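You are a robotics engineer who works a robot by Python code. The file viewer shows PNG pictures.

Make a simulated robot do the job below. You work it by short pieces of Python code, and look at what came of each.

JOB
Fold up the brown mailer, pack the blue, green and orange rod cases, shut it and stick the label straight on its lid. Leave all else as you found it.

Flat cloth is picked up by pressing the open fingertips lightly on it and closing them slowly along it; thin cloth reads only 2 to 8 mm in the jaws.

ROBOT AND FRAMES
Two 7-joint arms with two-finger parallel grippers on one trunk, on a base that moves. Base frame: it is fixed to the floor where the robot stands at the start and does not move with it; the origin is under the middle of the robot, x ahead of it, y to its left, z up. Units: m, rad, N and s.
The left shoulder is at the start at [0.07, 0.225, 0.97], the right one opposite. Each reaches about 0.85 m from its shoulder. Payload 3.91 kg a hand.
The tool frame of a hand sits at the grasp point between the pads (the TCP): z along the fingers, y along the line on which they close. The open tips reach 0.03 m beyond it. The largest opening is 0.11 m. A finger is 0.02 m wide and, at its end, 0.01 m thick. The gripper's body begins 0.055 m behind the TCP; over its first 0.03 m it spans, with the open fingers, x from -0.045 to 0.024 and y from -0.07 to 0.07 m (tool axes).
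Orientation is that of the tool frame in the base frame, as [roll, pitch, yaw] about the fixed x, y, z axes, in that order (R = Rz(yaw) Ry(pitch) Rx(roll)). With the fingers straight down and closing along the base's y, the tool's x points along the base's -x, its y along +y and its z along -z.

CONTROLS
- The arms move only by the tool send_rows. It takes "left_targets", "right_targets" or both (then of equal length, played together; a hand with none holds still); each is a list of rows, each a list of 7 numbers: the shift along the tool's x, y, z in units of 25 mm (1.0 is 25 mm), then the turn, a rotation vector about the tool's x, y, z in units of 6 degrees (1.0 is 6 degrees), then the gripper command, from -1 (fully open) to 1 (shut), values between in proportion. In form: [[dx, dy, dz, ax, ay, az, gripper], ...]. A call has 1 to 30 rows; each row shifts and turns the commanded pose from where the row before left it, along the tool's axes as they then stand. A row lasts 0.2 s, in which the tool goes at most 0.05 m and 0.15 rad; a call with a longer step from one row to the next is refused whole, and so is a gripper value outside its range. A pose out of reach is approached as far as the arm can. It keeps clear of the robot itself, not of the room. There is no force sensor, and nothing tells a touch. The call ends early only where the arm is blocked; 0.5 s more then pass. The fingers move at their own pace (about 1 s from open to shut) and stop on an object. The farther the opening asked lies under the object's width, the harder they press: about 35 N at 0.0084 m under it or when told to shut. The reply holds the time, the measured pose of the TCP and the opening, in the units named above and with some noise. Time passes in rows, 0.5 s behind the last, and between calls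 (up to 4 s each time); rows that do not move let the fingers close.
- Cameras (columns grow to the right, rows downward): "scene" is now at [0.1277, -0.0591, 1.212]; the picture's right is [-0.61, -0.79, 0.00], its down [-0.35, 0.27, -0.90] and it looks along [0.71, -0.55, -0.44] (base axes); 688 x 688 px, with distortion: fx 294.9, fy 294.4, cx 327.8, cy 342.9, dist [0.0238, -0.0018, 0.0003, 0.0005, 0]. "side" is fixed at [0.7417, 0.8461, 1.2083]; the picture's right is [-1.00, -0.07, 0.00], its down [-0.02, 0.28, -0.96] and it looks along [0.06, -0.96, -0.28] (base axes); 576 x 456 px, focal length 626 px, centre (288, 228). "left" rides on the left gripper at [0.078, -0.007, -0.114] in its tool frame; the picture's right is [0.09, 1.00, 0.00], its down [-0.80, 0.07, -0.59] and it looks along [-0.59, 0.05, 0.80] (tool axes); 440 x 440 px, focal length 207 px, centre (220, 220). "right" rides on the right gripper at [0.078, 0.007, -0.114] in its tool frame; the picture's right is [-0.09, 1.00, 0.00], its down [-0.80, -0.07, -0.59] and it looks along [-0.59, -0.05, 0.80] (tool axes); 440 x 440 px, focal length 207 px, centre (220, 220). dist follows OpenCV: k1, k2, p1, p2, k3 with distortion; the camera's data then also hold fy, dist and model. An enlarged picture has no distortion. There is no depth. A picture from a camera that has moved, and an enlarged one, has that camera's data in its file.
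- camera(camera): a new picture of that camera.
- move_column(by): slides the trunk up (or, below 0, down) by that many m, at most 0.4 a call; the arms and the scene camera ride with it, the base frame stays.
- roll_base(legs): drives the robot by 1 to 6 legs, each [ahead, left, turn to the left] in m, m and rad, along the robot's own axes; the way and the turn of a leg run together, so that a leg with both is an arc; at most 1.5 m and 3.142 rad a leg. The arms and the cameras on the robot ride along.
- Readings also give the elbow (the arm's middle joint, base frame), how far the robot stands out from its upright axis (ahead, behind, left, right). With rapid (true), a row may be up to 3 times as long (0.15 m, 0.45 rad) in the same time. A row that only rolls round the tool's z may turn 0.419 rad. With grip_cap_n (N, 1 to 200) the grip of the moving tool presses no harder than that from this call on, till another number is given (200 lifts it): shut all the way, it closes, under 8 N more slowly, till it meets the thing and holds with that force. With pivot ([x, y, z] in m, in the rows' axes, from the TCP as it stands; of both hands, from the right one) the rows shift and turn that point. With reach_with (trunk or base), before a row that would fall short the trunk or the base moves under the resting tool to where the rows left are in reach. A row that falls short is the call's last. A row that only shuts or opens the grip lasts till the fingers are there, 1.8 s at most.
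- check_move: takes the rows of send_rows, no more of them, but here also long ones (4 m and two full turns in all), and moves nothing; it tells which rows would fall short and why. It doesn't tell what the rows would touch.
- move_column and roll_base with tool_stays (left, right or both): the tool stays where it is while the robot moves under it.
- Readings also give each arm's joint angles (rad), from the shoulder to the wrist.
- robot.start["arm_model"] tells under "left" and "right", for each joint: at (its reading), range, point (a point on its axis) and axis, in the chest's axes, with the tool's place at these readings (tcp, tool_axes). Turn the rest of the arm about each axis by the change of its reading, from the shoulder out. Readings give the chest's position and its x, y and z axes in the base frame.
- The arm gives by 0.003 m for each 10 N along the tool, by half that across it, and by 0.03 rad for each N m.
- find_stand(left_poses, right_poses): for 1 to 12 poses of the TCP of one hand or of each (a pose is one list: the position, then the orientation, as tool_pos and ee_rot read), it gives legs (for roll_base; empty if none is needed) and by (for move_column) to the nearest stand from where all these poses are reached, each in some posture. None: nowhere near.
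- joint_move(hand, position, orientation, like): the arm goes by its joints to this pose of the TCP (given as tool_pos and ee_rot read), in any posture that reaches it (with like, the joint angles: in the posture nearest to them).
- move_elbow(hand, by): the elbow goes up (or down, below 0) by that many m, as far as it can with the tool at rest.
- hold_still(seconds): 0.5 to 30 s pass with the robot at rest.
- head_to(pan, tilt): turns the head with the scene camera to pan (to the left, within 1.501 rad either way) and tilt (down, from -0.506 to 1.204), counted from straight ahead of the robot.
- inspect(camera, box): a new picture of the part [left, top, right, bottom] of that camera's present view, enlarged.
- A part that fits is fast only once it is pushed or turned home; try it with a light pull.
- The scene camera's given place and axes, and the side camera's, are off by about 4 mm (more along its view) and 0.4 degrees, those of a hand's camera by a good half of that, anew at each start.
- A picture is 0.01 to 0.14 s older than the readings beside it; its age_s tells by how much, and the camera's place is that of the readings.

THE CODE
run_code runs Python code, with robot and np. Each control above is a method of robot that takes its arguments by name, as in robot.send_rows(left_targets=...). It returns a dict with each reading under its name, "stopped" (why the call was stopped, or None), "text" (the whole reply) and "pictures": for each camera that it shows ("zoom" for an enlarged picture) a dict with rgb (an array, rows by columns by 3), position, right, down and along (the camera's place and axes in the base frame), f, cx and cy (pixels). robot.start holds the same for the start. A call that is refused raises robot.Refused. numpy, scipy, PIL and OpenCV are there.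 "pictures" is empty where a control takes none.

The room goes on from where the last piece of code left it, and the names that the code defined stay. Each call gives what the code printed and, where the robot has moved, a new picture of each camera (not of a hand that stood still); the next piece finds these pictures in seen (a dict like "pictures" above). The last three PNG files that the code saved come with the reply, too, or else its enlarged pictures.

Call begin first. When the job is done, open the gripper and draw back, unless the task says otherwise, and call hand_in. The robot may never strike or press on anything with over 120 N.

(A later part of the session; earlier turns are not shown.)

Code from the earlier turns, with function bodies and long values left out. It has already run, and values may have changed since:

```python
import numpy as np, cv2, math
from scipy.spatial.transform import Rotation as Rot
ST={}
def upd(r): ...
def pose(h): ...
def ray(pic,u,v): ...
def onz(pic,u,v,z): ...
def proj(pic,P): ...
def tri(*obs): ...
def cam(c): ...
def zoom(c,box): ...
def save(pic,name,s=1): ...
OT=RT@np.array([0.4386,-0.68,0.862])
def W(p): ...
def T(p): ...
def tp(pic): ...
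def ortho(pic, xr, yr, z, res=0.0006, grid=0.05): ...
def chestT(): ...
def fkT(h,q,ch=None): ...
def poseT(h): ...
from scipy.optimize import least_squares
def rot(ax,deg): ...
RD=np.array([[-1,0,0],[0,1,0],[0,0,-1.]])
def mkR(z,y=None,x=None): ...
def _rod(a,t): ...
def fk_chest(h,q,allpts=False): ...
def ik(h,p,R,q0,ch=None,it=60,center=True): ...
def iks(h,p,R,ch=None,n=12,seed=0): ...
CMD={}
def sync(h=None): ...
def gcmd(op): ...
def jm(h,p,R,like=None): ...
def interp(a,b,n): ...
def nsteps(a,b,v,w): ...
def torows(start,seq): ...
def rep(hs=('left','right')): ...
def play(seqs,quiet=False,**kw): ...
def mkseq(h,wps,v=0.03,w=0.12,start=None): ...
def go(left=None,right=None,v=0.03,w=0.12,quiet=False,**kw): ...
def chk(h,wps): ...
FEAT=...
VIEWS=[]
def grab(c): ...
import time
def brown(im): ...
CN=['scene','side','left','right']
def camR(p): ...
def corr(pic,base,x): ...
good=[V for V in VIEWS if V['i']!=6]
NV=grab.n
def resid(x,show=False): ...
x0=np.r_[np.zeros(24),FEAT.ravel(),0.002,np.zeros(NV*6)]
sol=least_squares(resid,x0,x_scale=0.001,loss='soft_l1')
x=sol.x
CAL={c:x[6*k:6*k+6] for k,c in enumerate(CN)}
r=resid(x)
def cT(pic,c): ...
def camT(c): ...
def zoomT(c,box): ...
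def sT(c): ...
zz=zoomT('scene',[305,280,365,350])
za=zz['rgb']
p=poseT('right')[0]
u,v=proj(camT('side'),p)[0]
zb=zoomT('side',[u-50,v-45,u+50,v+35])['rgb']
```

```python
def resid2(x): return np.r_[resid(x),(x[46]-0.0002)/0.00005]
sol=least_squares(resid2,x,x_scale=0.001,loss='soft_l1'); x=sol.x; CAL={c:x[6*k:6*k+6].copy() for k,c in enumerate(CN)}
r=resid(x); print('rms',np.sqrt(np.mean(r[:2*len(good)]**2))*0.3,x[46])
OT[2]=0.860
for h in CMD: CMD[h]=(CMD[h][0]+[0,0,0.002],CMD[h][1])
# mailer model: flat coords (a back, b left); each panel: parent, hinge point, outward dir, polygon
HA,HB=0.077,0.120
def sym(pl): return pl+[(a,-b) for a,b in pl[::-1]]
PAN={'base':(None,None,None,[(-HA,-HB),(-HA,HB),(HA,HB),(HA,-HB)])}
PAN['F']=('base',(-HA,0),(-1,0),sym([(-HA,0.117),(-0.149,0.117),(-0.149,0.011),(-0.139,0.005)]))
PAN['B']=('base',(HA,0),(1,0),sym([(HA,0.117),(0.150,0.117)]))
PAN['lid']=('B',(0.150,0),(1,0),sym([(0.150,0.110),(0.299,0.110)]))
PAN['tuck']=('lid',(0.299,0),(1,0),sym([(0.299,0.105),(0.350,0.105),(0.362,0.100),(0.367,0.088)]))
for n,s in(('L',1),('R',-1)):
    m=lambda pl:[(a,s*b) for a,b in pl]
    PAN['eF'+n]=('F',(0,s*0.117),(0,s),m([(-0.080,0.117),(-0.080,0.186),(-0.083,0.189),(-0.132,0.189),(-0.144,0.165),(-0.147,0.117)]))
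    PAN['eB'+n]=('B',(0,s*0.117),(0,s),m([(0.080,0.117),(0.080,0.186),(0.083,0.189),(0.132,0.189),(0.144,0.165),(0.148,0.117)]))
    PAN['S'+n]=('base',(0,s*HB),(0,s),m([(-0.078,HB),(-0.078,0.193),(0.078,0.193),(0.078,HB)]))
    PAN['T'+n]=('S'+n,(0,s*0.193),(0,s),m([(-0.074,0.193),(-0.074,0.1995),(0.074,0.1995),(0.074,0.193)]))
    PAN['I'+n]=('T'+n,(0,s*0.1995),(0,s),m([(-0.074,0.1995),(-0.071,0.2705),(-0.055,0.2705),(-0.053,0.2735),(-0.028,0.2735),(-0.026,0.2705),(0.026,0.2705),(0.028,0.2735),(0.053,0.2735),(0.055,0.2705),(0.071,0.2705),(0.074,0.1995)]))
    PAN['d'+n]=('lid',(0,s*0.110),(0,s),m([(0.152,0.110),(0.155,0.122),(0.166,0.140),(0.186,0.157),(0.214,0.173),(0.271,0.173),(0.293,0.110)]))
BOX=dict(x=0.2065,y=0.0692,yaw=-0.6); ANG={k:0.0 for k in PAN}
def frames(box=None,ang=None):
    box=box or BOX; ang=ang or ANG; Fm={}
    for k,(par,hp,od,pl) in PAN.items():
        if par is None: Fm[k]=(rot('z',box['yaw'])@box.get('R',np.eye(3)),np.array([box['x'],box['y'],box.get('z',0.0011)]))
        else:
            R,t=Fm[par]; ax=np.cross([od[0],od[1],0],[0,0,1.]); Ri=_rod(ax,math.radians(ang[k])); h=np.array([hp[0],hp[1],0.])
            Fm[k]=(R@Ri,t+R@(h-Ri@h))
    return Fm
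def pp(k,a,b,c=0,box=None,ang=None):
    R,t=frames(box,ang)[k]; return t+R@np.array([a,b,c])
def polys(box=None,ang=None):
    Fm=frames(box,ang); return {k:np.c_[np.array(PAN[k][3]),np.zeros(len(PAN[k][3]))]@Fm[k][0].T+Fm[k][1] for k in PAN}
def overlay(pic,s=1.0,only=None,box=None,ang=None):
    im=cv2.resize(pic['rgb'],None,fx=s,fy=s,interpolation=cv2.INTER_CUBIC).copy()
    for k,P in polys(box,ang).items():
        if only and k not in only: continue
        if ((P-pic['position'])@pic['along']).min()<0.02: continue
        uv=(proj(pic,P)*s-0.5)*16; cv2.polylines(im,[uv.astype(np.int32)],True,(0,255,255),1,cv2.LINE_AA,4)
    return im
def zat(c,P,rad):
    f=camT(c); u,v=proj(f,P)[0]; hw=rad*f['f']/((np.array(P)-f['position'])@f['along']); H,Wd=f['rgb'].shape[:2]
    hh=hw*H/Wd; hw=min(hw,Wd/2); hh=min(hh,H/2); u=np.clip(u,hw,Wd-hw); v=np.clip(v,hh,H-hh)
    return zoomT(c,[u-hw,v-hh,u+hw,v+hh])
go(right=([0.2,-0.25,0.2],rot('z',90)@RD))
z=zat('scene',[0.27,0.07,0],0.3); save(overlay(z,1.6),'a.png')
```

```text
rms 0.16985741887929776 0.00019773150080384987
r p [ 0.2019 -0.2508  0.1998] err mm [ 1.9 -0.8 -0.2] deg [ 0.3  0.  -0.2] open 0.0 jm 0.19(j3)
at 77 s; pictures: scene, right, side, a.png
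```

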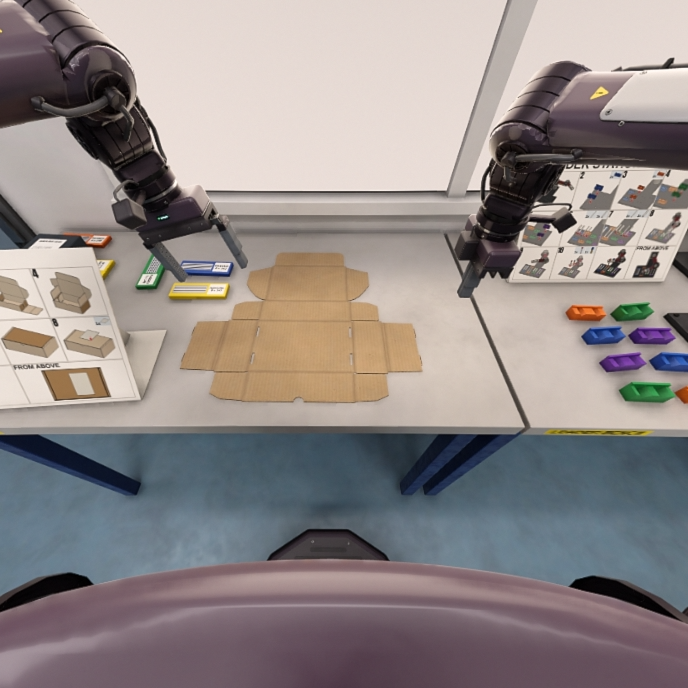

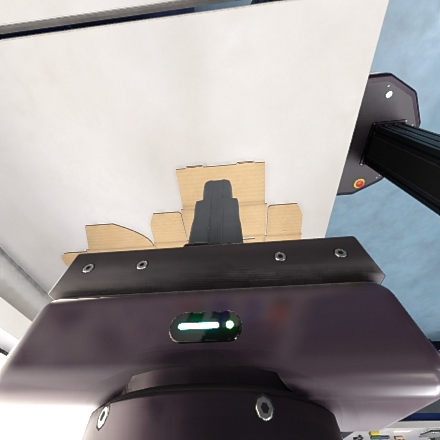

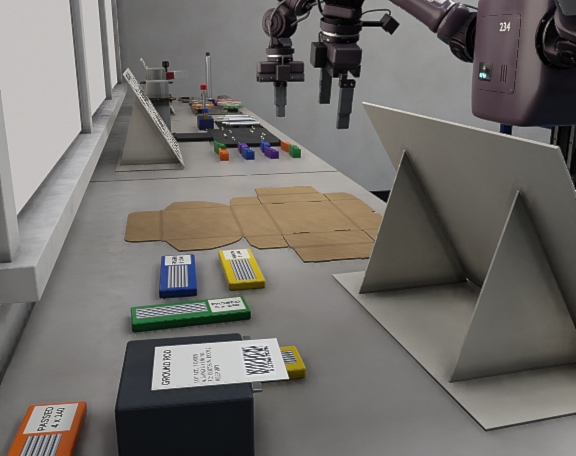

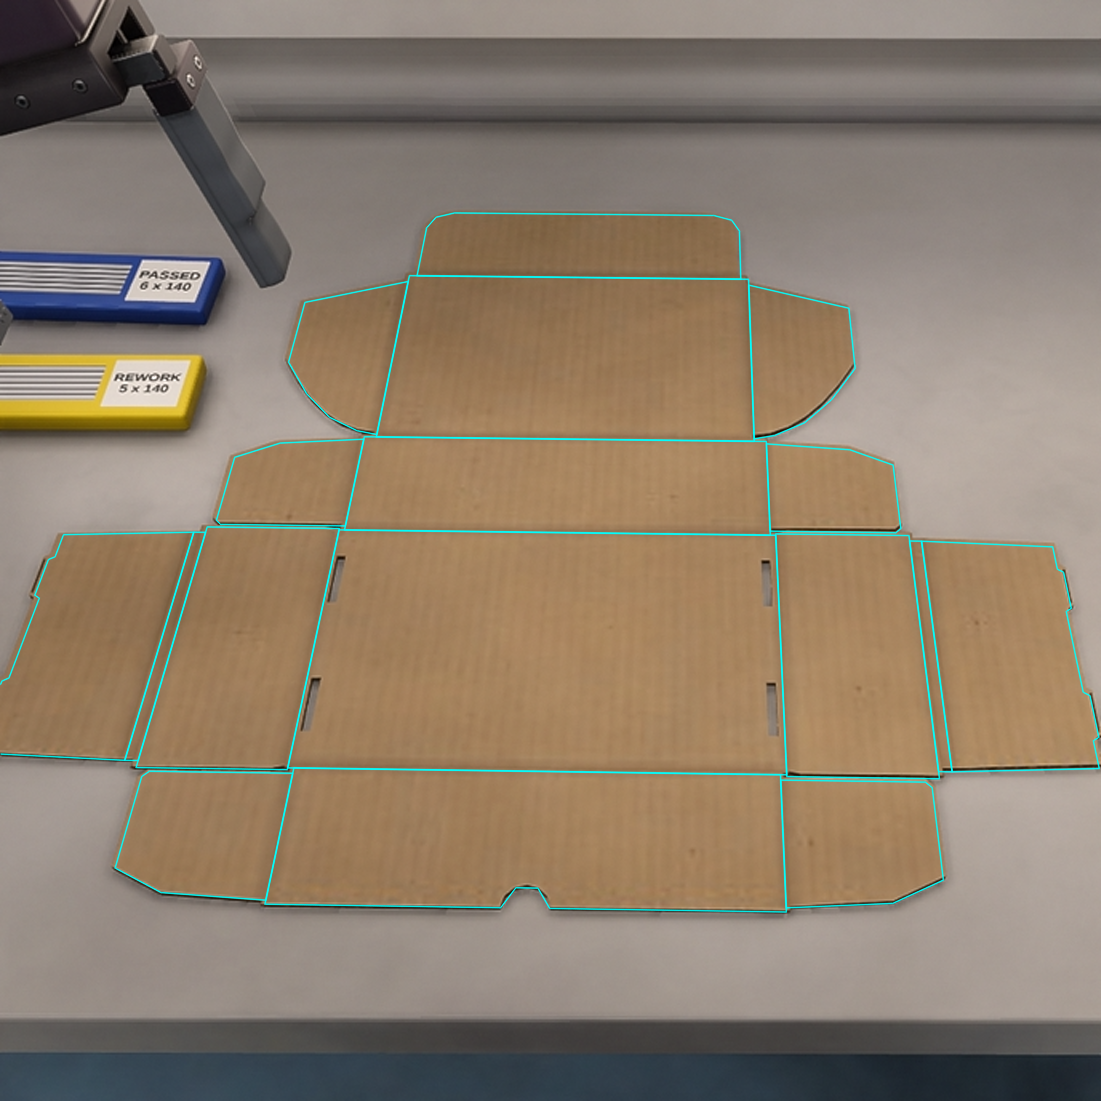

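```python
SG={'left':1,'right':-1}
def RX(h,tilt=0,lean=0,yaw=0):
    # jaws close along X, camera outward; tilt = wrist outward (deg); lean = wrist toward the robot (deg)
    s=SG[h]; return rot('z',yaw)@rot('y',-lean)@rot('x',-s*tilt)@rot('z',-s*90)@RD
def RY(h,tilt=0,lean=0,yaw=0):
    # jaws close along Y, camera toward the robot
    s=SG[h]; return rot('z',yaw)@rot('x',-s*tilt)@rot('y',-lean)@RD
def lowz(R,op):
    r=0.002; best=1
    for sx in(-1,1):
        for y in(op/2+r,op/2+0.010-r,-op/2-r,-op/2-0.010+r):
            best=min(best,(R@np.array([sx*(0.01-r),y,0.03-r]))[2]-r)
    return best
def tipat(x,y,z,R,op):
    p=np.array([x,y,0.])-R@np.array([0,0,0.03]); p[2]=z-lowz(R,op); return p
Rl,Rr=RX('left',25),RX('right',25); op=0.08
print(Rl[:,2],Rr[:,2],RX('left',0,20)[:,2])
y0=BOX['y']; x0=BOX['x']
go(left=[([x0,0.2,0.2],Rl,op),(tipat(x0,y0+0.08,0.015,Rl,op),)],right=[([x0,-0.1,0.2],Rr,op),(tipat(x0,y0-0.08,0.015,Rr,op),)])
go(left=(tipat(x0,y0+0.08,0.0,Rl,op),),right=(tipat(x0,y0-0.08,0.0,Rr,op),),v=0.004)
go(left=(None,),right=(None,))
```

```text
[ 0.     -0.4226 -0.9063] [ 0.      0.4226 -0.9063] [ 0.342   0.     -0.9397]
l p [0.2068 0.1638 0.0471] err mm [0.3 1.9 1.3] deg [-0.2  0.3 -0.1] open 0.08 jm 0.38(j3)
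r p [ 0.2064 -0.0245  0.0482] err mm [-0.1 -1.   2.4] deg [-0.1  0.1 -0. ] open 0.0795 jm 0.50(j3)
l p [0.2075 0.1644 0.0338] err mm [1.  2.5 3. ] deg [-0.3 -0.   0. ] open 0.0801 jm 0.38(j3)
r p [ 0.2061 -0.0249  0.0343] err mm [-0.4 -1.5  3.5] deg [ 0.1 -0.1 -0.1] open 0.0794 jm 0.49(j3)
l p [0.2075 0.1645 0.0338] err mm [1.  2.6 3. ] deg [-0.3 -0.   0. ] open 0.0801 jm 0.38(j3)
r p [ 0.2061 -0.0249  0.0343] err mm [-0.4 -1.5  3.5] deg [ 0.1 -0.  -0.1] open 0.0794 jm 0.49(j3)
at 84 s; pictures: scene, right, left, side
```

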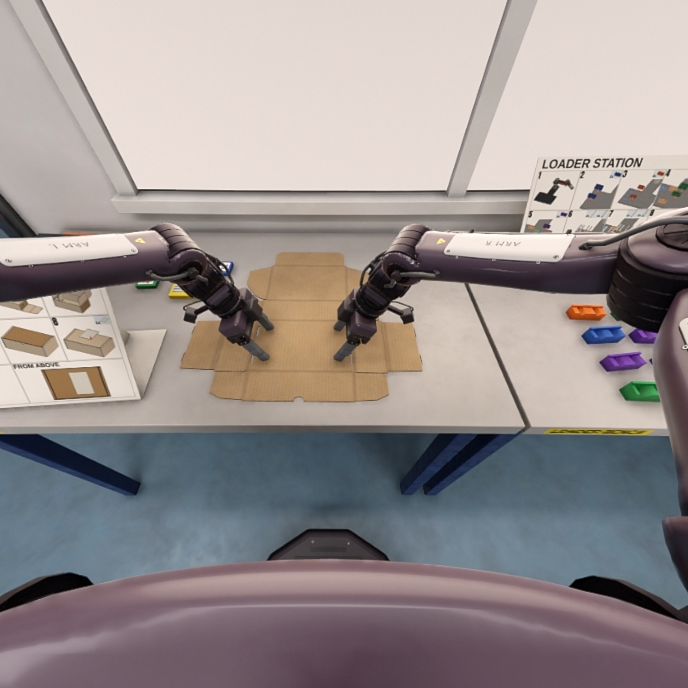

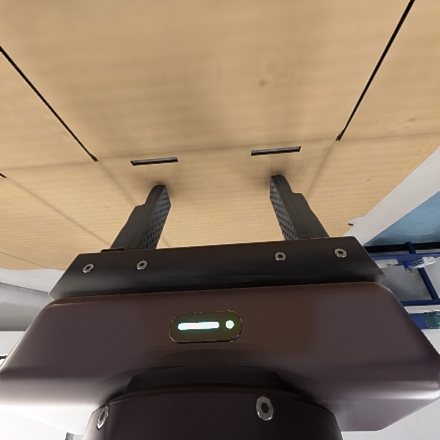

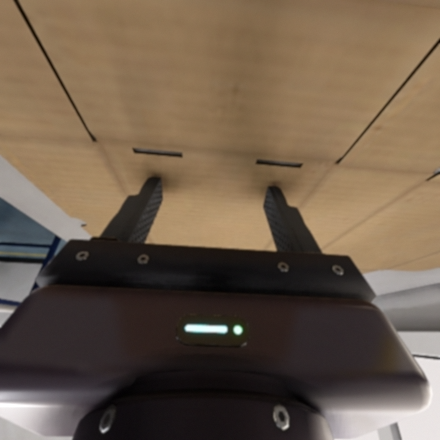

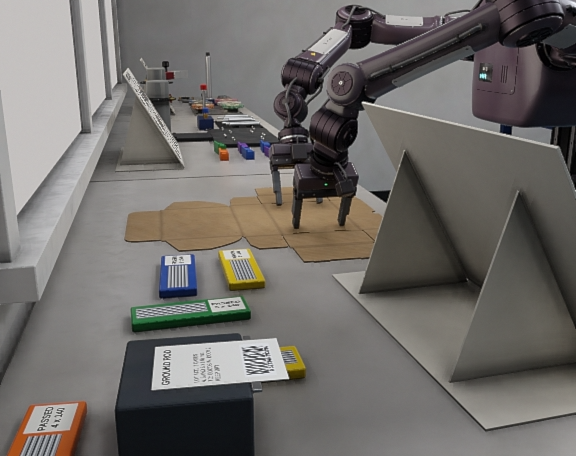

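```python
BRD=T([[0.6947,-0.0868,1.1263],[0.5525,0.3105,1.1254],[0.4154,0.2586,0.862],[0.5559,-0.1368,0.862]]); print(BRD)
_s=np.linspace(0,1,25); BPTS=np.array([(BRD[0]*(1-a)+BRD[1]*a)*(1-b)+(BRD[3]*(1-a)+BRD[2]*a)*b for a in _s for b in _s])
def segd(P,a,b):
    d=b-a; t=np.clip((P-a)@d/(d@d),0,1); return np.linalg.norm(P-a-t[:,None]*d,axis=1).min()
def armclear(h,q=None):
    P,R,pts,_=fkT(h,ST[h+'_joint angles'] if q is None else q)
    return min(segd(BPTS,pts[1],pts[3])-0.07,segd(BPTS,pts[3],pts[4])-0.055,segd(BPTS,pts[4],pts[6])-0.055,segd(BPTS,pts[6],P-0.06*R[:,2])-0.07)
print('clear',armclear('left'))
d=np.array([0,-0.15,0.0005])
go(left=(CMD['left'][0]+d,),right=(CMD['right'][0]+d,),v=0.01)
up=np.array([0,0,0.12])
go(left=[(CMD['left'][0]+up*0.1,),(CMD['left'][0]+up+[0,0.08,0],)],right=[(CMD['right'][0]+up*0.1,),(CMD['right'][0]+up+[0,-0.08,0],)])
r=upd(robot.roll_base(legs=[[0.02,-0.085,0]])); sync(); rep(); print(T(ST['chest position']))
r=upd(robot.head_to(pan=0.0,tilt=0.9))
```

```text
[[0.2048 0.404  0.2663]
 [0.1783 0.8251 0.2654]
 [0.0322 0.8133 0.002 ]
 [0.0576 0.3944 0.002 ]]
clear 0.09027686406913227
l p [0.2062 0.0123 0.035 ] err mm [-0.3  0.4  3.7] deg [ 0.1  0.1 -0. ] open 0.08 jm 0.51(j3)
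r p [ 0.206  -0.1745  0.0326] err mm [-0.5 -1.   1.3] deg [0.2 0.  0.1] open 0.0799 jm 0.35(j3)
l p [0.2081 0.0913 0.1526] err mm [ 1.6 -0.6  1.3] deg [-0.   0.1  0. ] open 0.08 jm 0.53(j3)
r p [ 0.2068 -0.2512  0.151 ] err mm [ 0.3  2.3 -0.3] deg [-0.   0.1  0. ] open 0.0796 jm 0.37(j3)
l p [0.228  0.0026 0.1523] err mm [0. 0. 0.] deg [0. 0. 0.] open 0.08 jm 0.53(j3)
r p [ 0.2255 -0.3406  0.1507] err mm [0. 0. 0.] deg [0. 0. 0.] open 0.0796 jm 0.37(j3)
[-0.3328 -0.0824  0.3564]
at 92 s; pictures: scene, right, left, side
```

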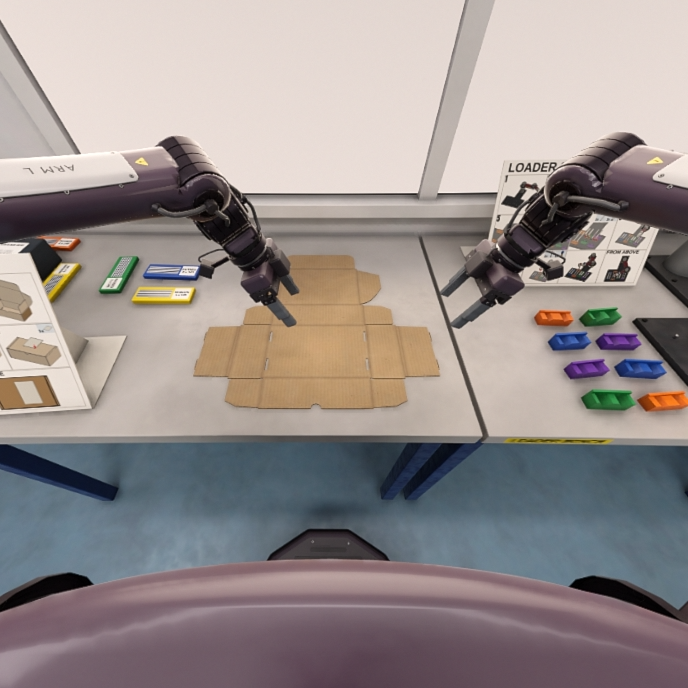

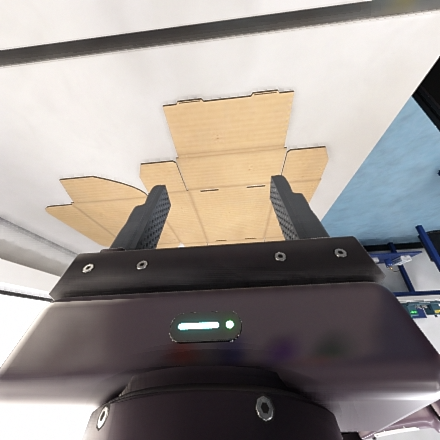

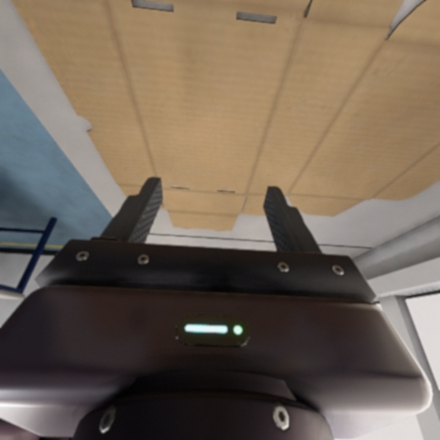

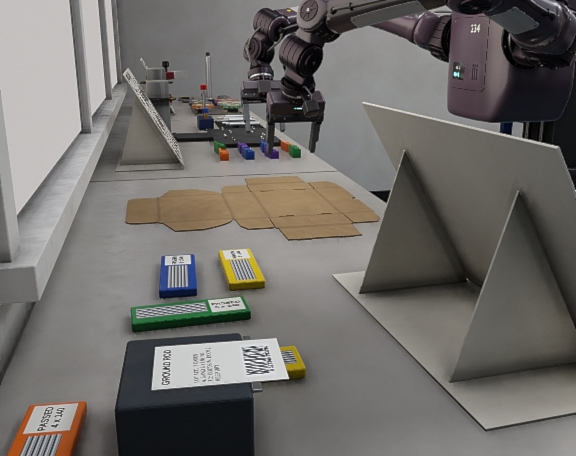

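```python
from scipy.optimize import minimize
def masks(pic):
    f=cv2.GaussianBlur(pic['rgb'],(0,0),0.7).astype(np.float32); R_,G_,B_=f[...,0],f[...,1],f[...,2]
    c=(R_-B_)/(R_+B_+1); gr=(G_-B_)/(R_-B_+1e-3)
    br=(c>0.12)&(c<0.55)&(gr>0.35)&(gr<0.8)&(R_>35)
    bg=(~br)&(f.min(2)>95)&(c<0.09)
    return br,bg
def rmask(pic,PP):
    H,Wd=pic['rgb'].shape[:2]; m=np.zeros((H,Wd),np.uint8)
    for P in PP.values():
        if ((P-pic['position'])@pic['along']).min()<0.01: continue
        cv2.fillPoly(m,[np.round((proj(pic,P)-0.5)*16).astype(np.int32)],255,cv2.LINE_AA,4)
    return m
def fit(pics,keys,apply=True,step0=1.0):
    M=[masks(p) for p in pics]
    def st(v):
        b=dict(BOX);a=dict(ANG)
        for k,x in zip(keys,v):
            if k in('x','y','yaw','z'): b[k]=x
            else: a[k]=x
        return b,a
    def cost(v):
        PP=polys(*st(v)); c=0
        for p,(br,bg) in zip(pics,M):
            m=rmask(p,PP); c+=(255*br.sum()-m[br].sum(dtype=np.int64)+m[bg].sum(dtype=np.int64))/255
        return c
    v=np.array([BOX.get(k,0.0011) if k in('x','y','yaw','z') else ANG[k] for k in keys],float)
    stp=np.array([0.004 if k in('x','y','z') else 1.5 if k=='yaw' else 8.0 for k in keys])*step0; c0=cost(v)
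    for lv in range(5):
        for it in range(6):
            imp=False
            for i in range(len(v)):
                for s in(1,-1):
                    while True:
                        w=v.copy(); w[i]+=s*stp[i]; c=cost(w)
                        if c<c0-0.5: v,c0,imp=w,c,True
                        else: break
            if not imp: break
        stp/=2
    if apply:
        b,a=st(v); BOX.update(b); ANG.update(a)
    print('fit',{k:round(float(x),4 if k in('x','y','z') else 1) for k,x in zip(keys,v)},'cost',int(c0))
def ctr(z=0.04): return [BOX['x']+0.03,BOX['y'],z]
def look(keys=None,rs=0.29,rd=0.3,c=None,show=True,s=1.25):
    global LS,LD
    c=ctr() if c is None else c
    LS=zat('scene',c,rs); LD=zat('side',np.array(c)+[0.03,0,0.03],rd)
    if keys: fit([LS,LD],keys)
    if show:
        a=overlay(LS,s); b=overlay(LD,s); b=np.vstack([b,np.zeros((a.shape[0]-b.shape[0],b.shape[1],3),np.uint8)]); save(np.hstack([a,b]),'a.png')
BOX['y']-=0.15
jm('left',[0.2,0.12,0.2],RX('left',30),ST['left_joint angles']); jm('right',[0.2,-0.28,0.2],RX('right',20),ST['right_joint angles']); rep()
t0=time.time(); look(['x','y','yaw']); print(time.time()-t0)
```

```text
l p [0.2004 0.1195 0.1999] err mm [ 0.4 -0.5 -0.1] deg [-0.2 -0.1  0.1] open 0.08 jm 0.40(j5)
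r p [ 0.1999 -0.2803  0.2001] err mm [-0.1 -0.3  0.1] deg [ 0.1 -0.1 -0.2] open 0.0796 jm 0.27(j5)
fit {'x': 0.2105, 'y': -0.0535, 'yaw': 0.2} cost 4562
5.323669910430908
at 96 s; pictures: scene, right, left, side, a.png
```

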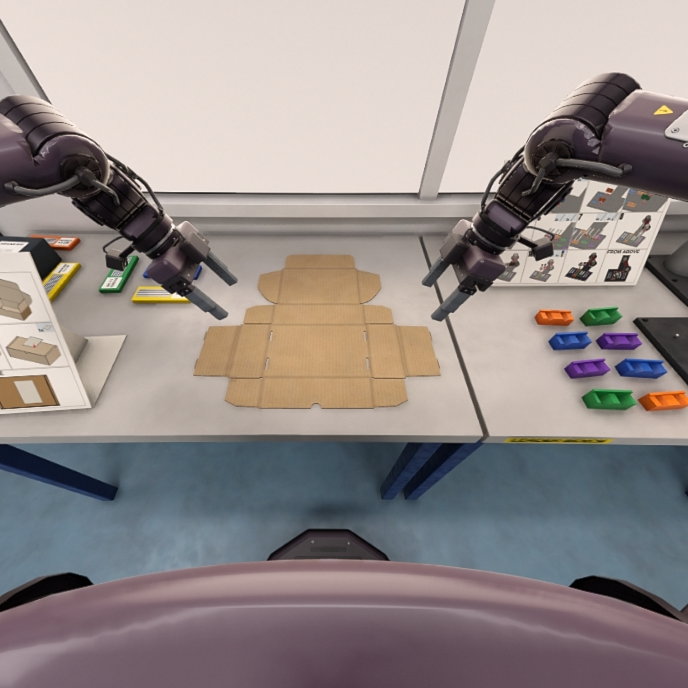

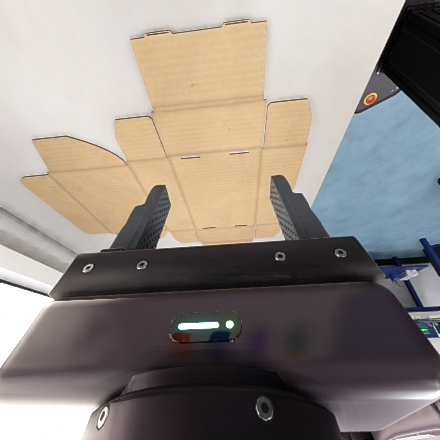

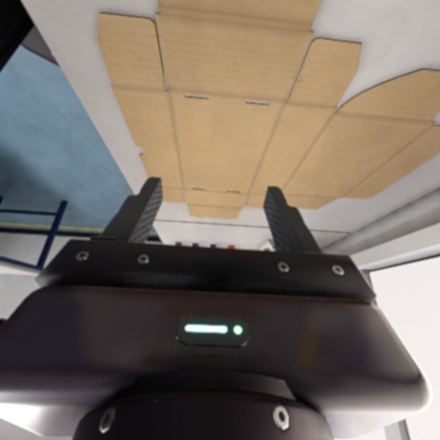

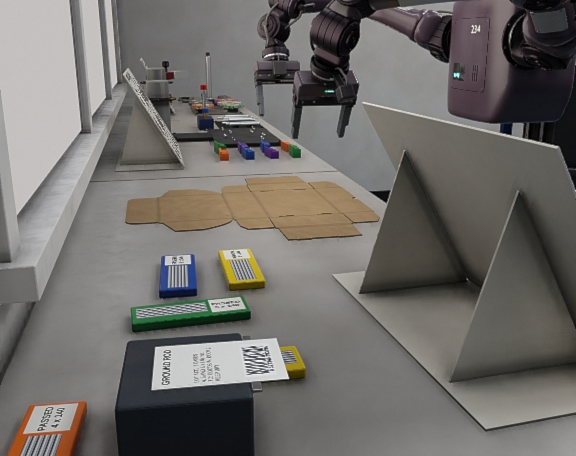

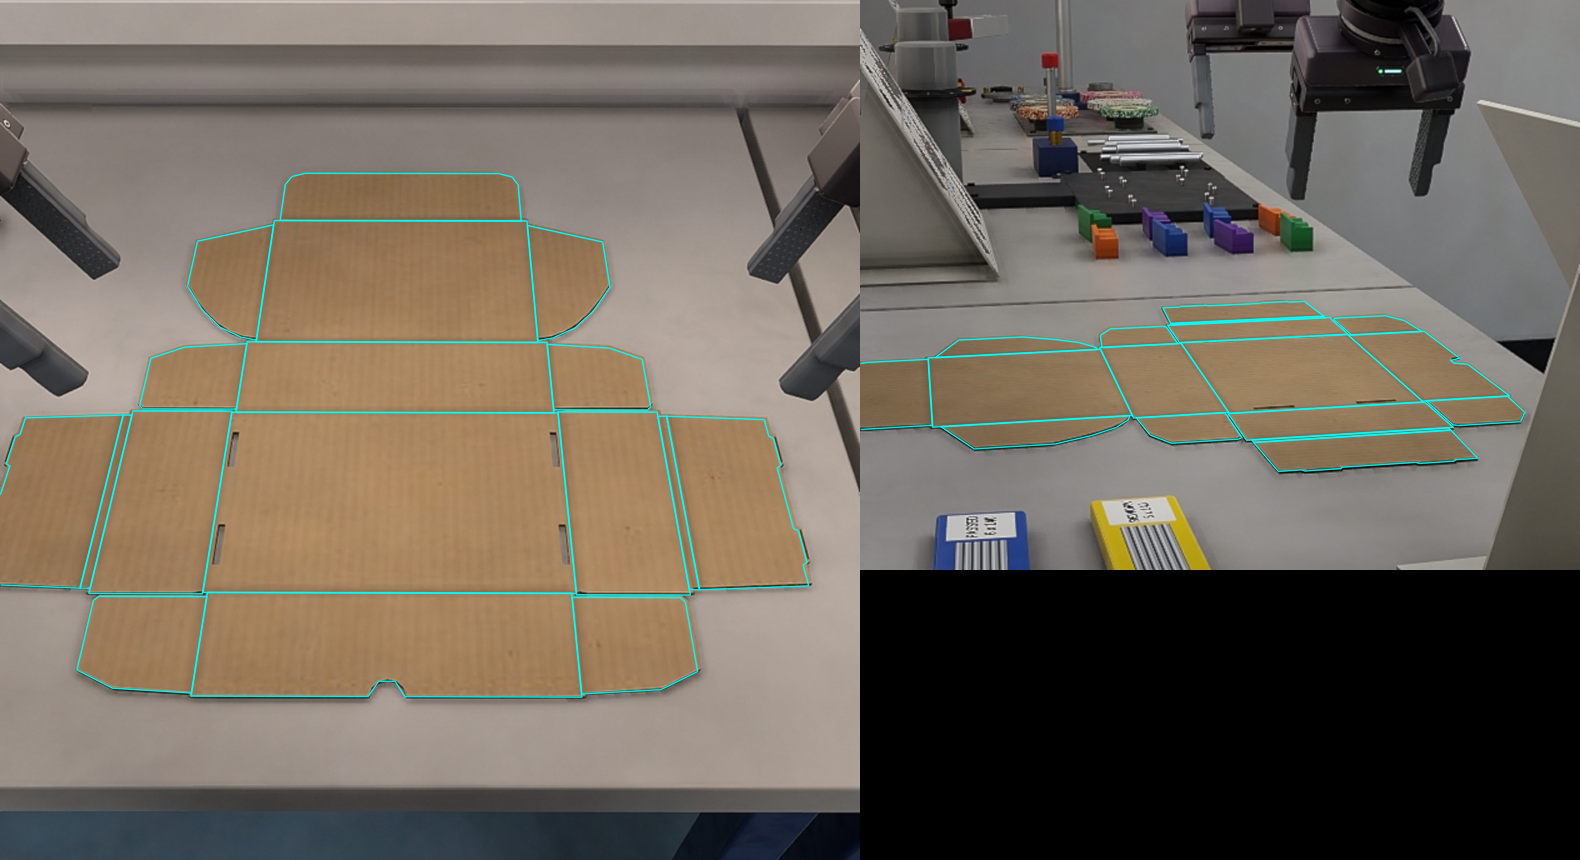

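```python
def bw(a,b,z=0): return np.array([BOX['x'],BOX['y'],0])+rot('z',BOX['yaw'])@np.array([a,b,z])
def hold(h,a,b,R,op,press=0.002,via=0.06,go_=True):
    P=bw(a,b); wps=[(tipat(P[0],P[1],via,R,op),R,op),(tipat(P[0],P[1],0.010,R,op),)]
    go(**{h:wps},quiet=True); go(**{h:(tipat(P[0],P[1],0.0022-press,R,op),)},v=0.004)
hold('left',0.01,0.085,RX('left',35),0.07)
Rr=RX('right',0,3); op=0.11
def padpt(R,op,side): return R@np.array([0,side*op/2,0.03])
sd_=1 if Rr[0,1]<0 else -1   # finger on the -X side
E=bw(-0.149,-0.07)
def at(P,R=None,o=None,side=None): return np.array(P)-padpt(Rr if R is None else R,op if o is None else o,sd_ if side is None else side)
go(right=[(at(E+[-0.006,0,0.06]),Rr,op),(at(E+[-0.006,0,0.006]),)],quiet=True)
go(right=(at(E+[-0.006,0,-0.0003]),),v=0.003)
go(right=(at(E+[0.002,0,-0.0003]),),v=0.002)
print(poseT('right')[0]+padpt(poseT('right')[1],op,sd_)-E)
H=bw(-0.077,-0.07); L=0.070
seq=[(at(H+[-L*math.cos(t),0,L*math.sin(t)]),Rr,-1.0) for t in np.radians(np.arange(2,31,2))]
play({'right':seq})
look(['F'])
```

```text
l p [0.2197 0.047  0.0329] err mm [-0.6 -1.7  3.2] deg [ 0.  -0.1 -0.1] open 0.0701 jm 0.55(j3)
r p [ 0.1105 -0.123   0.0329] err mm [1.4 1.  0.4] deg [-0.   0.3  0.2] open 0.1095 jm 0.34(j5)
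r p [ 0.1162 -0.125   0.033 ] err mm [-0.8 -1.1  0.5] deg [-0.   0.6  0.2] open 0.11 jm 0.35(j5)
[ 0.0009 -0.0013  0.0007]
r p [ 0.1269 -0.1236  0.068 ] err mm [0.5 0.2 0.2] deg [ 0.1 -0.   0.2] open 0.1097 jm 0.30(j5)
fit {'F': 1.0} cost 5657
at 107 s; pictures: scene, right, left, side, a.png
```

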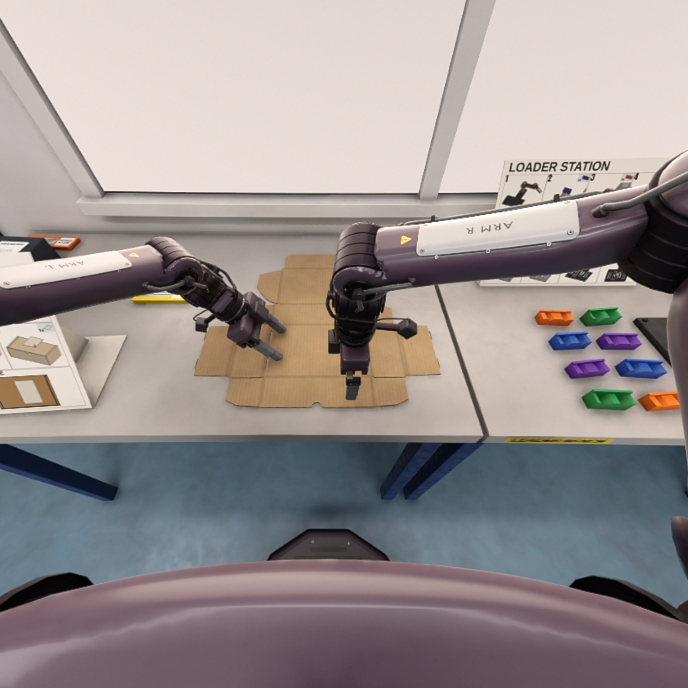

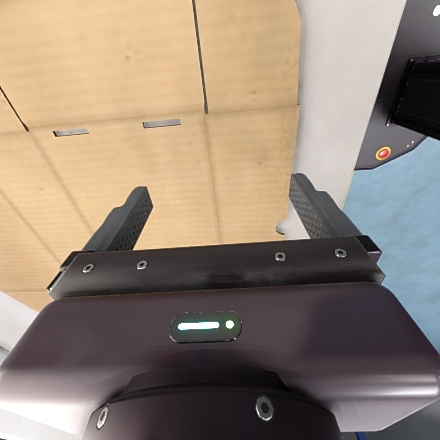

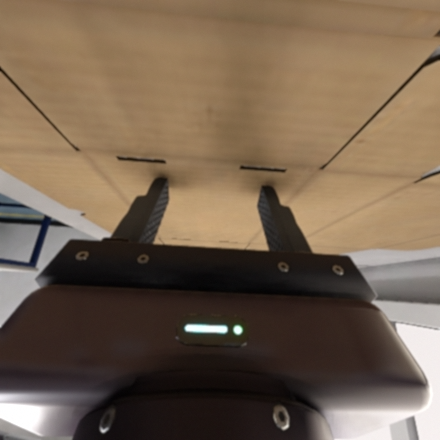

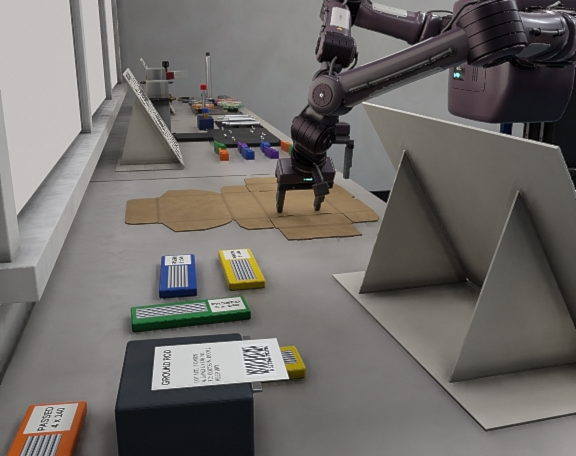

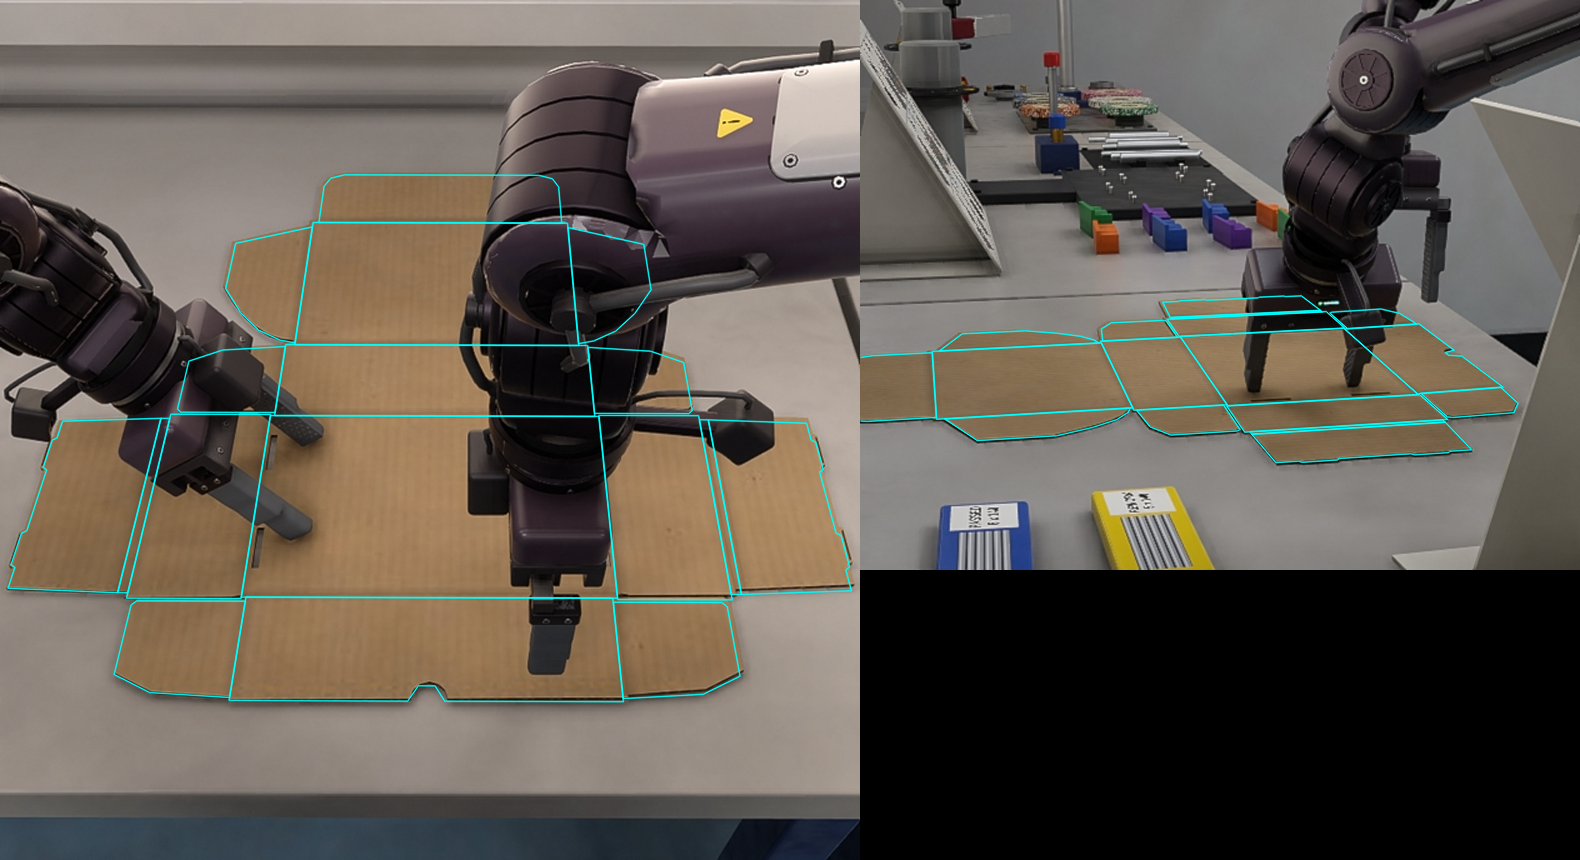

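```python
look(['x','y','yaw','F'],show=False)
go(left=(CMD['left'][0]+[0,0,-0.003],))
E=bw(-0.149,-0.04)
go(right=[(at(E+[-0.006,0,0.03]),Rr,op),(at(E+[-0.006,0,0.006]),)],quiet=True)
go(right=(at(E+[-0.006,0,-0.001]),),v=0.003)
def tipzoom(h,side,rad=0.025):
    p,R=poseT(h); return zat(h,p+padpt(R,ST[h+'_opening'],side),rad)['rgb']
ims=[tipzoom('right',sd_)]
go(right=(at(E+[0.003,0,-0.001]),),v=0.002); ims.append(tipzoom('right',sd_))
go(right=(at(E+[0.003,0,0.004]),),v=0.001); ims.append(tipzoom('right',sd_))
save(np.hstack(ims),'a.png')
```

```text
fit {'x': 0.2117, 'y': -0.053, 'yaw': 0.5, 'F': -0.5} cost 5219
l p [0.2212 0.0478 0.0331] err mm [ 0.9 -0.8  6.4] deg [-0.4 -0.1  0. ] open 0.0701 jm 0.55(j3)
r p [ 0.1107 -0.0941  0.033 ] err mm [0.2 0.3 1.2] deg [0.1 0.2 0.4] open 0.1097 jm 0.34(j5)
r p [ 0.1177 -0.0946  0.0322] err mm [-1.8 -0.1  0.4] deg [-0.1  0.5  0.3] open 0.1101 jm 0.34(j5)
r p [ 0.1194 -0.0957  0.0357] err mm [-0.1 -1.2 -1.1] deg [-0.1  0.3  0.3] open 0.1101 jm 0.34(j5)
at 112 s; pictures: scene, right, side, a.png
```

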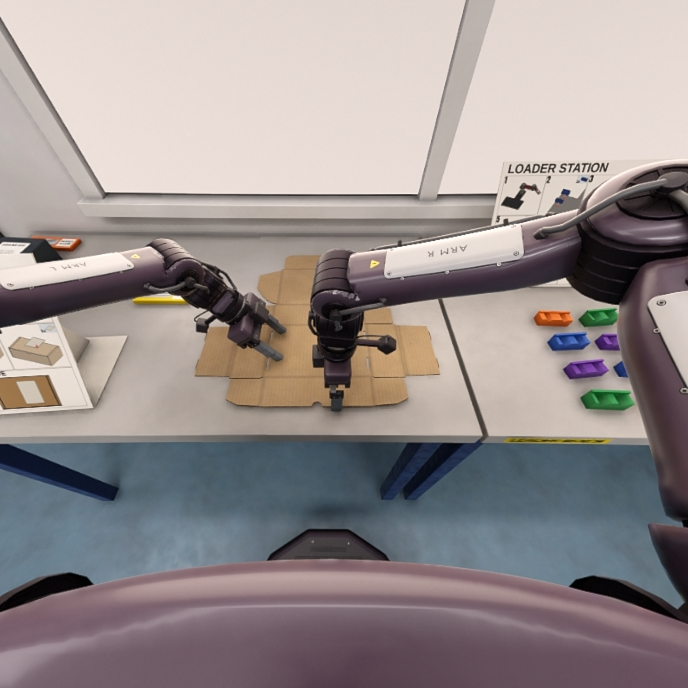

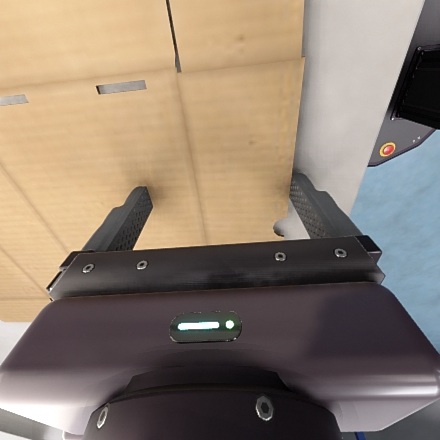

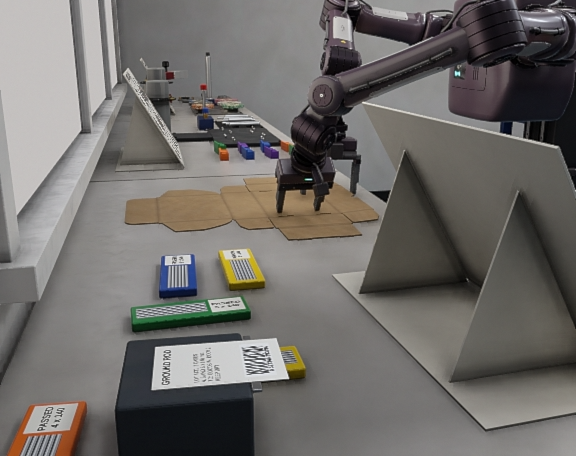

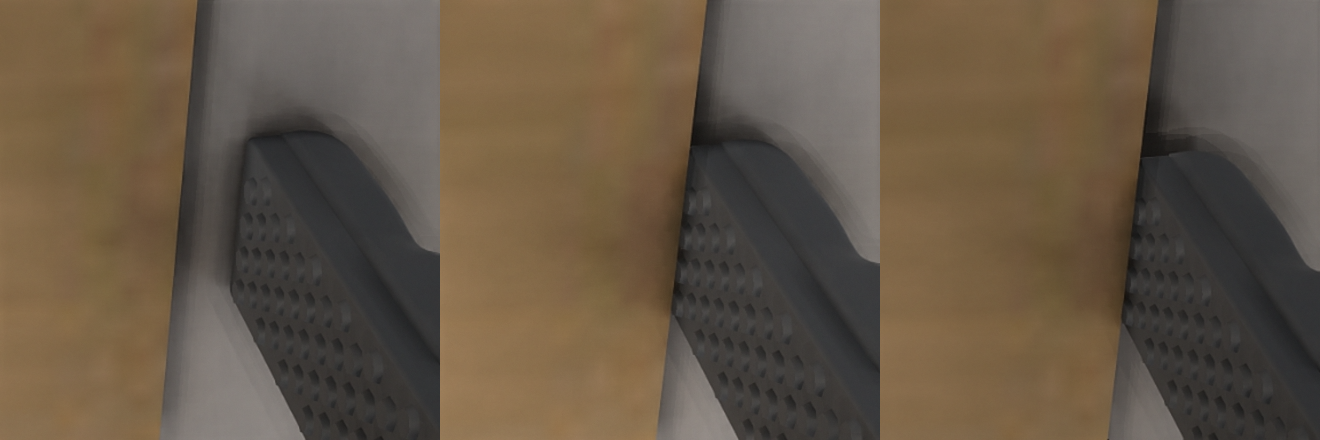

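```python
H=bw(-0.077,-0.04)
seq=[(at(H+[-L*math.cos(math.radians(t)),0,L*math.sin(math.radians(t))]),Rr,-1.0) for t,L in [(4,0.0675),(7,0.067),(12,0.0665),(18,0.066),(24,0.065),(30,0.064)]]
play({'right':seq})
ANG['F']=25; look(['x','y','yaw','F'])
```

```text
r p [ 0.1324 -0.0922  0.0632] err mm [-0.6  1.5 -1.6] deg [-0.   0.2  0.2] open 0.1096 jm 0.30(j5)
fit {'x': 0.2152, 'y': -0.0525, 'yaw': 1.5, 'F': -1.0} cost 5540
at 114 s; pictures: scene, right, side, a.png
```

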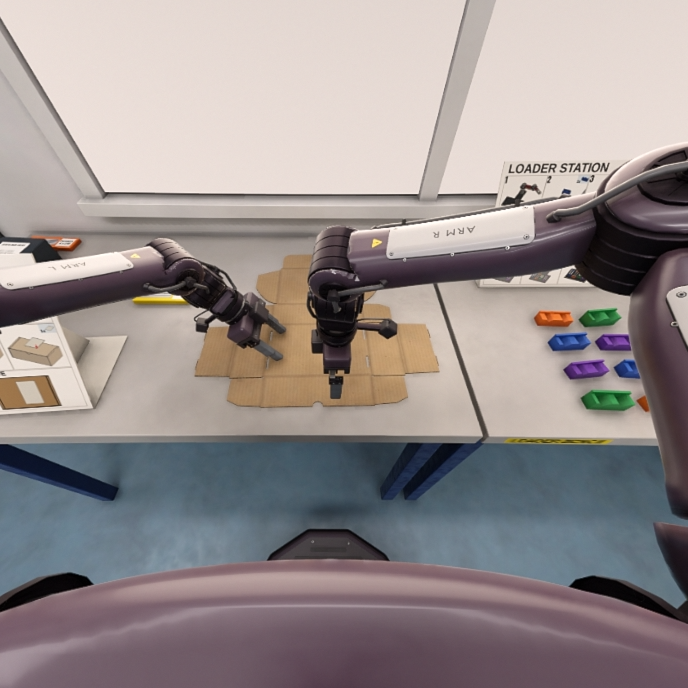

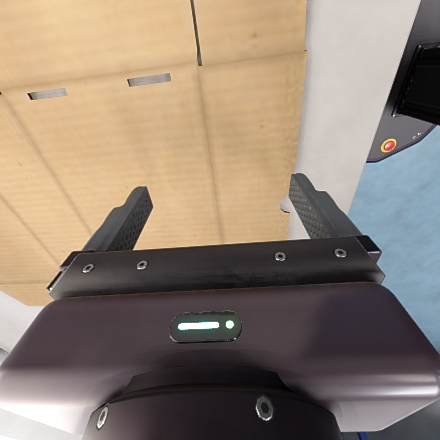

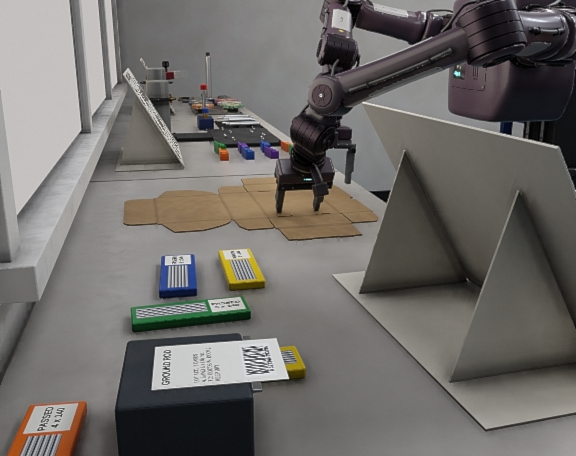

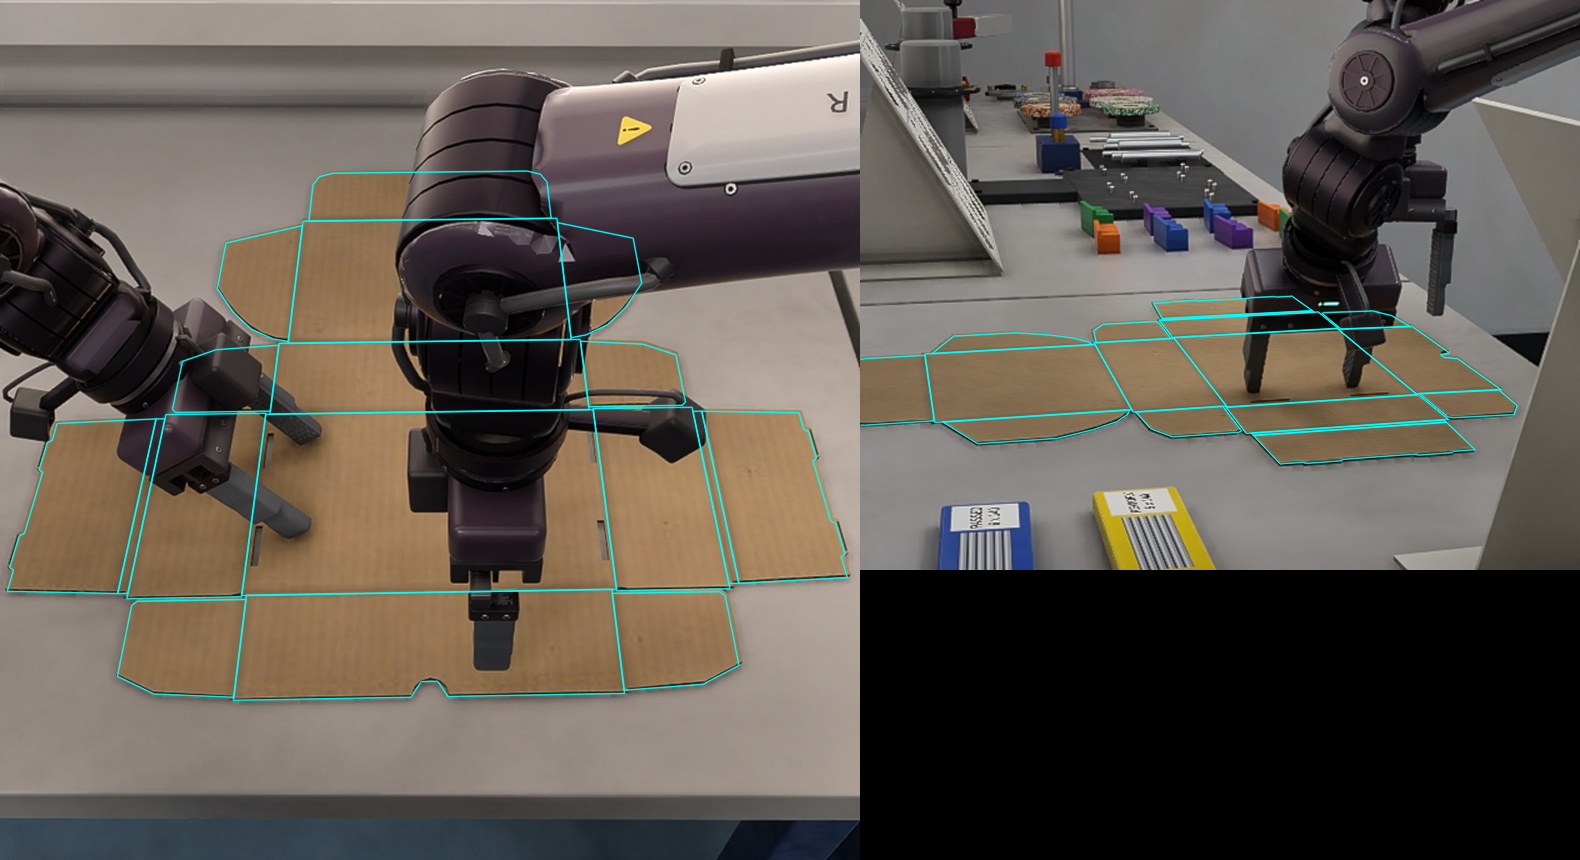

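```python
from matplotlib.path import Path as _P
```

```text
Traceback (most recent call last):
  File "code25", line 2, in <module>
    from matplotlib.path import Path as _P
ModuleNotFoundError: No module named 'matplotlib'
at 114 s; pictures: none, as the robot has not moved
```

```python
def _samp(pl,d=0.004):
    pl=np.array(pl); lo,hi=pl.min(0),pl.max(0); pts=[]
    c=(pl*1e4).astype(np.float32)
    for a in np.arange(lo[0],hi[0],d):
        for b in np.arange(lo[1],hi[1],d):
            if cv2.pointPolygonTest(c,(float(a*1e4),float(b*1e4)),False)>0: pts.append((a,b))
    for i in range(len(pl)):
        p,q=pl[i],pl[(i+1)%len(pl)]; n=max(1,int(np.linalg.norm(q-p)/0.002)); pts+=[tuple(p+(q-p)*k/n) for k in range(n)]
    return np.c_[np.array(pts),np.zeros(len(pts))]
PS={k:_samp(PAN[k][3]) for k in PAN}
def gboxes(h,op):
    B=[]; o=op/2
    for s,n in((1,'+'),(-1,'-')):
        B.append(('tip'+n,(-0.01,0.01),sorted((s*o,s*(o+0.010))),(0.003,0.03)))
        B.append(('fing'+n,(-0.011,0.011),sorted((s*o,s*(o+0.015))),(-0.07,0.003)))
    B+=[('body',(-0.025,0.025),(-0.062,0.062),(-0.108,-0.055)),('motor',(-0.045,-0.024),(-0.025,0.025),(-0.105,-0.065)),
        ('wrist',(-0.042,0.042),(-0.042,0.042),(-0.15,-0.105)),('wrist2',(-0.055,0.055),(-0.055,0.055),(-0.25,-0.15)),
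        ('cam',(0.04,0.115),(-0.025,0.025),(-0.15,-0.105))]
    return [(n,np.array([x[0],y[0],z[0]]),np.array([x[1],y[1],z[1]])) for n,x,y,z in B]
def clear(h,p,R,op,box=None,ang=None,thr=0.004):
    Fm=frames(box,ang); out={}; GB=gboxes(h,op)
    for k in PAN:
        Q=(PS[k]@Fm[k][0].T+Fm[k][1]-p)@R
        if np.linalg.norm(Q-[0,0,-0.08],axis=1).min()>0.2: continue
        for n,lo,hi in GB:
            d=np.maximum(lo-Q,Q-hi); s=np.linalg.norm(np.maximum(d,0),axis=1)+np.minimum(d.max(1),0)
            m=s.min()-0.0011
            if m<thr: out[n+':'+k]=round(float(m*1000),1)
    for n,lo,hi in GB:
        C=np.array([[a,b,c] for a in(lo[0],hi[0]) for b in(lo[1],hi[1]) for c in(lo[2],hi[2])])@R.T+p
        C=C[C[:,0]>-0.003]
        if len(C) and C[:,2].min()<thr: out[n+':table']=round(float(C[:,2].min()*1000),1)
    return out
def gpts(h,p,R,op):
    out=[]
    for n,lo,hi in gboxes(h,op):
        g=[np.linspace(lo[i],hi[i],max(2,int((hi[i]-lo[i])/0.008)+1)) for i in range(3)]
        out.append(np.stack(np.meshgrid(*g),-1).reshape(-1,3))
    return np.vstack(out)@R.T+p
def handgap(l,r):
    Q=(gpts('left',*l)-r[0])@r[1]; m=1
    for n,lo,hi in gboxes('right',r[2]):
        d=np.maximum(lo-Q,Q-hi); m=min(m,(np.linalg.norm(np.maximum(d,0),axis=1)+np.minimum(d.max(1),0)).min())
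    return round(float(m),4)
ANG['F']=0
def slide(dx,dy,dyaw=0,press=0.0025):
    c=bw(0,0); Rz=rot('z',dyaw); d=np.array([dx,dy,0])
    go(**{h:(c+d+Rz@(CMD[h][0]-c),Rz@CMD[h][1]) for h in CMD},v=0.008,w=0.04)
    BOX['x']+=dx;BOX['y']+=dy;BOX['yaw']+=dyaw
go(left=(CMD['left'][0]+[0,0,0.02],),right=(CMD['right'][0]+[0,-0.05,0.05],),quiet=True)
hold('right',0.0,-0.08,RX('right',25),0.08,press=0.001)
hold('left',0.0,0.08,RX('left',25),0.08,press=0.001,via=0.02)
slide(-0.105,0,-1.5)
look(['x','y','yaw'])
```

```text
r p [ 0.2183 -0.1468  0.0352] err mm [ 1.  -1.6  3.2] deg [ 0.3 -0.2  0.1] open 0.08 jm 0.57(j3)
l p [0.2123 0.0384 0.0346] err mm [-0.9 -1.7  2.6] deg [-0.2 -0.   0. ] open 0.0797 jm 0.50(j3)
l p [0.1101 0.0388 0.0355] err mm [-0.5 -1.3  3.5] deg [-0.  -0.1 -0.2] open 0.0804 jm 0.52(j3)
r p [ 0.1103 -0.1465  0.0346] err mm [ 0.4 -1.3  2.6] deg [0.4 0.  0.4] open 0.079 jm 0.57(j3)
fit {'x': 0.1518, 'y': -0.0513, 'yaw': -0.0} cost 5689
at 123 s; pictures: scene, right, left, side, a.png
```

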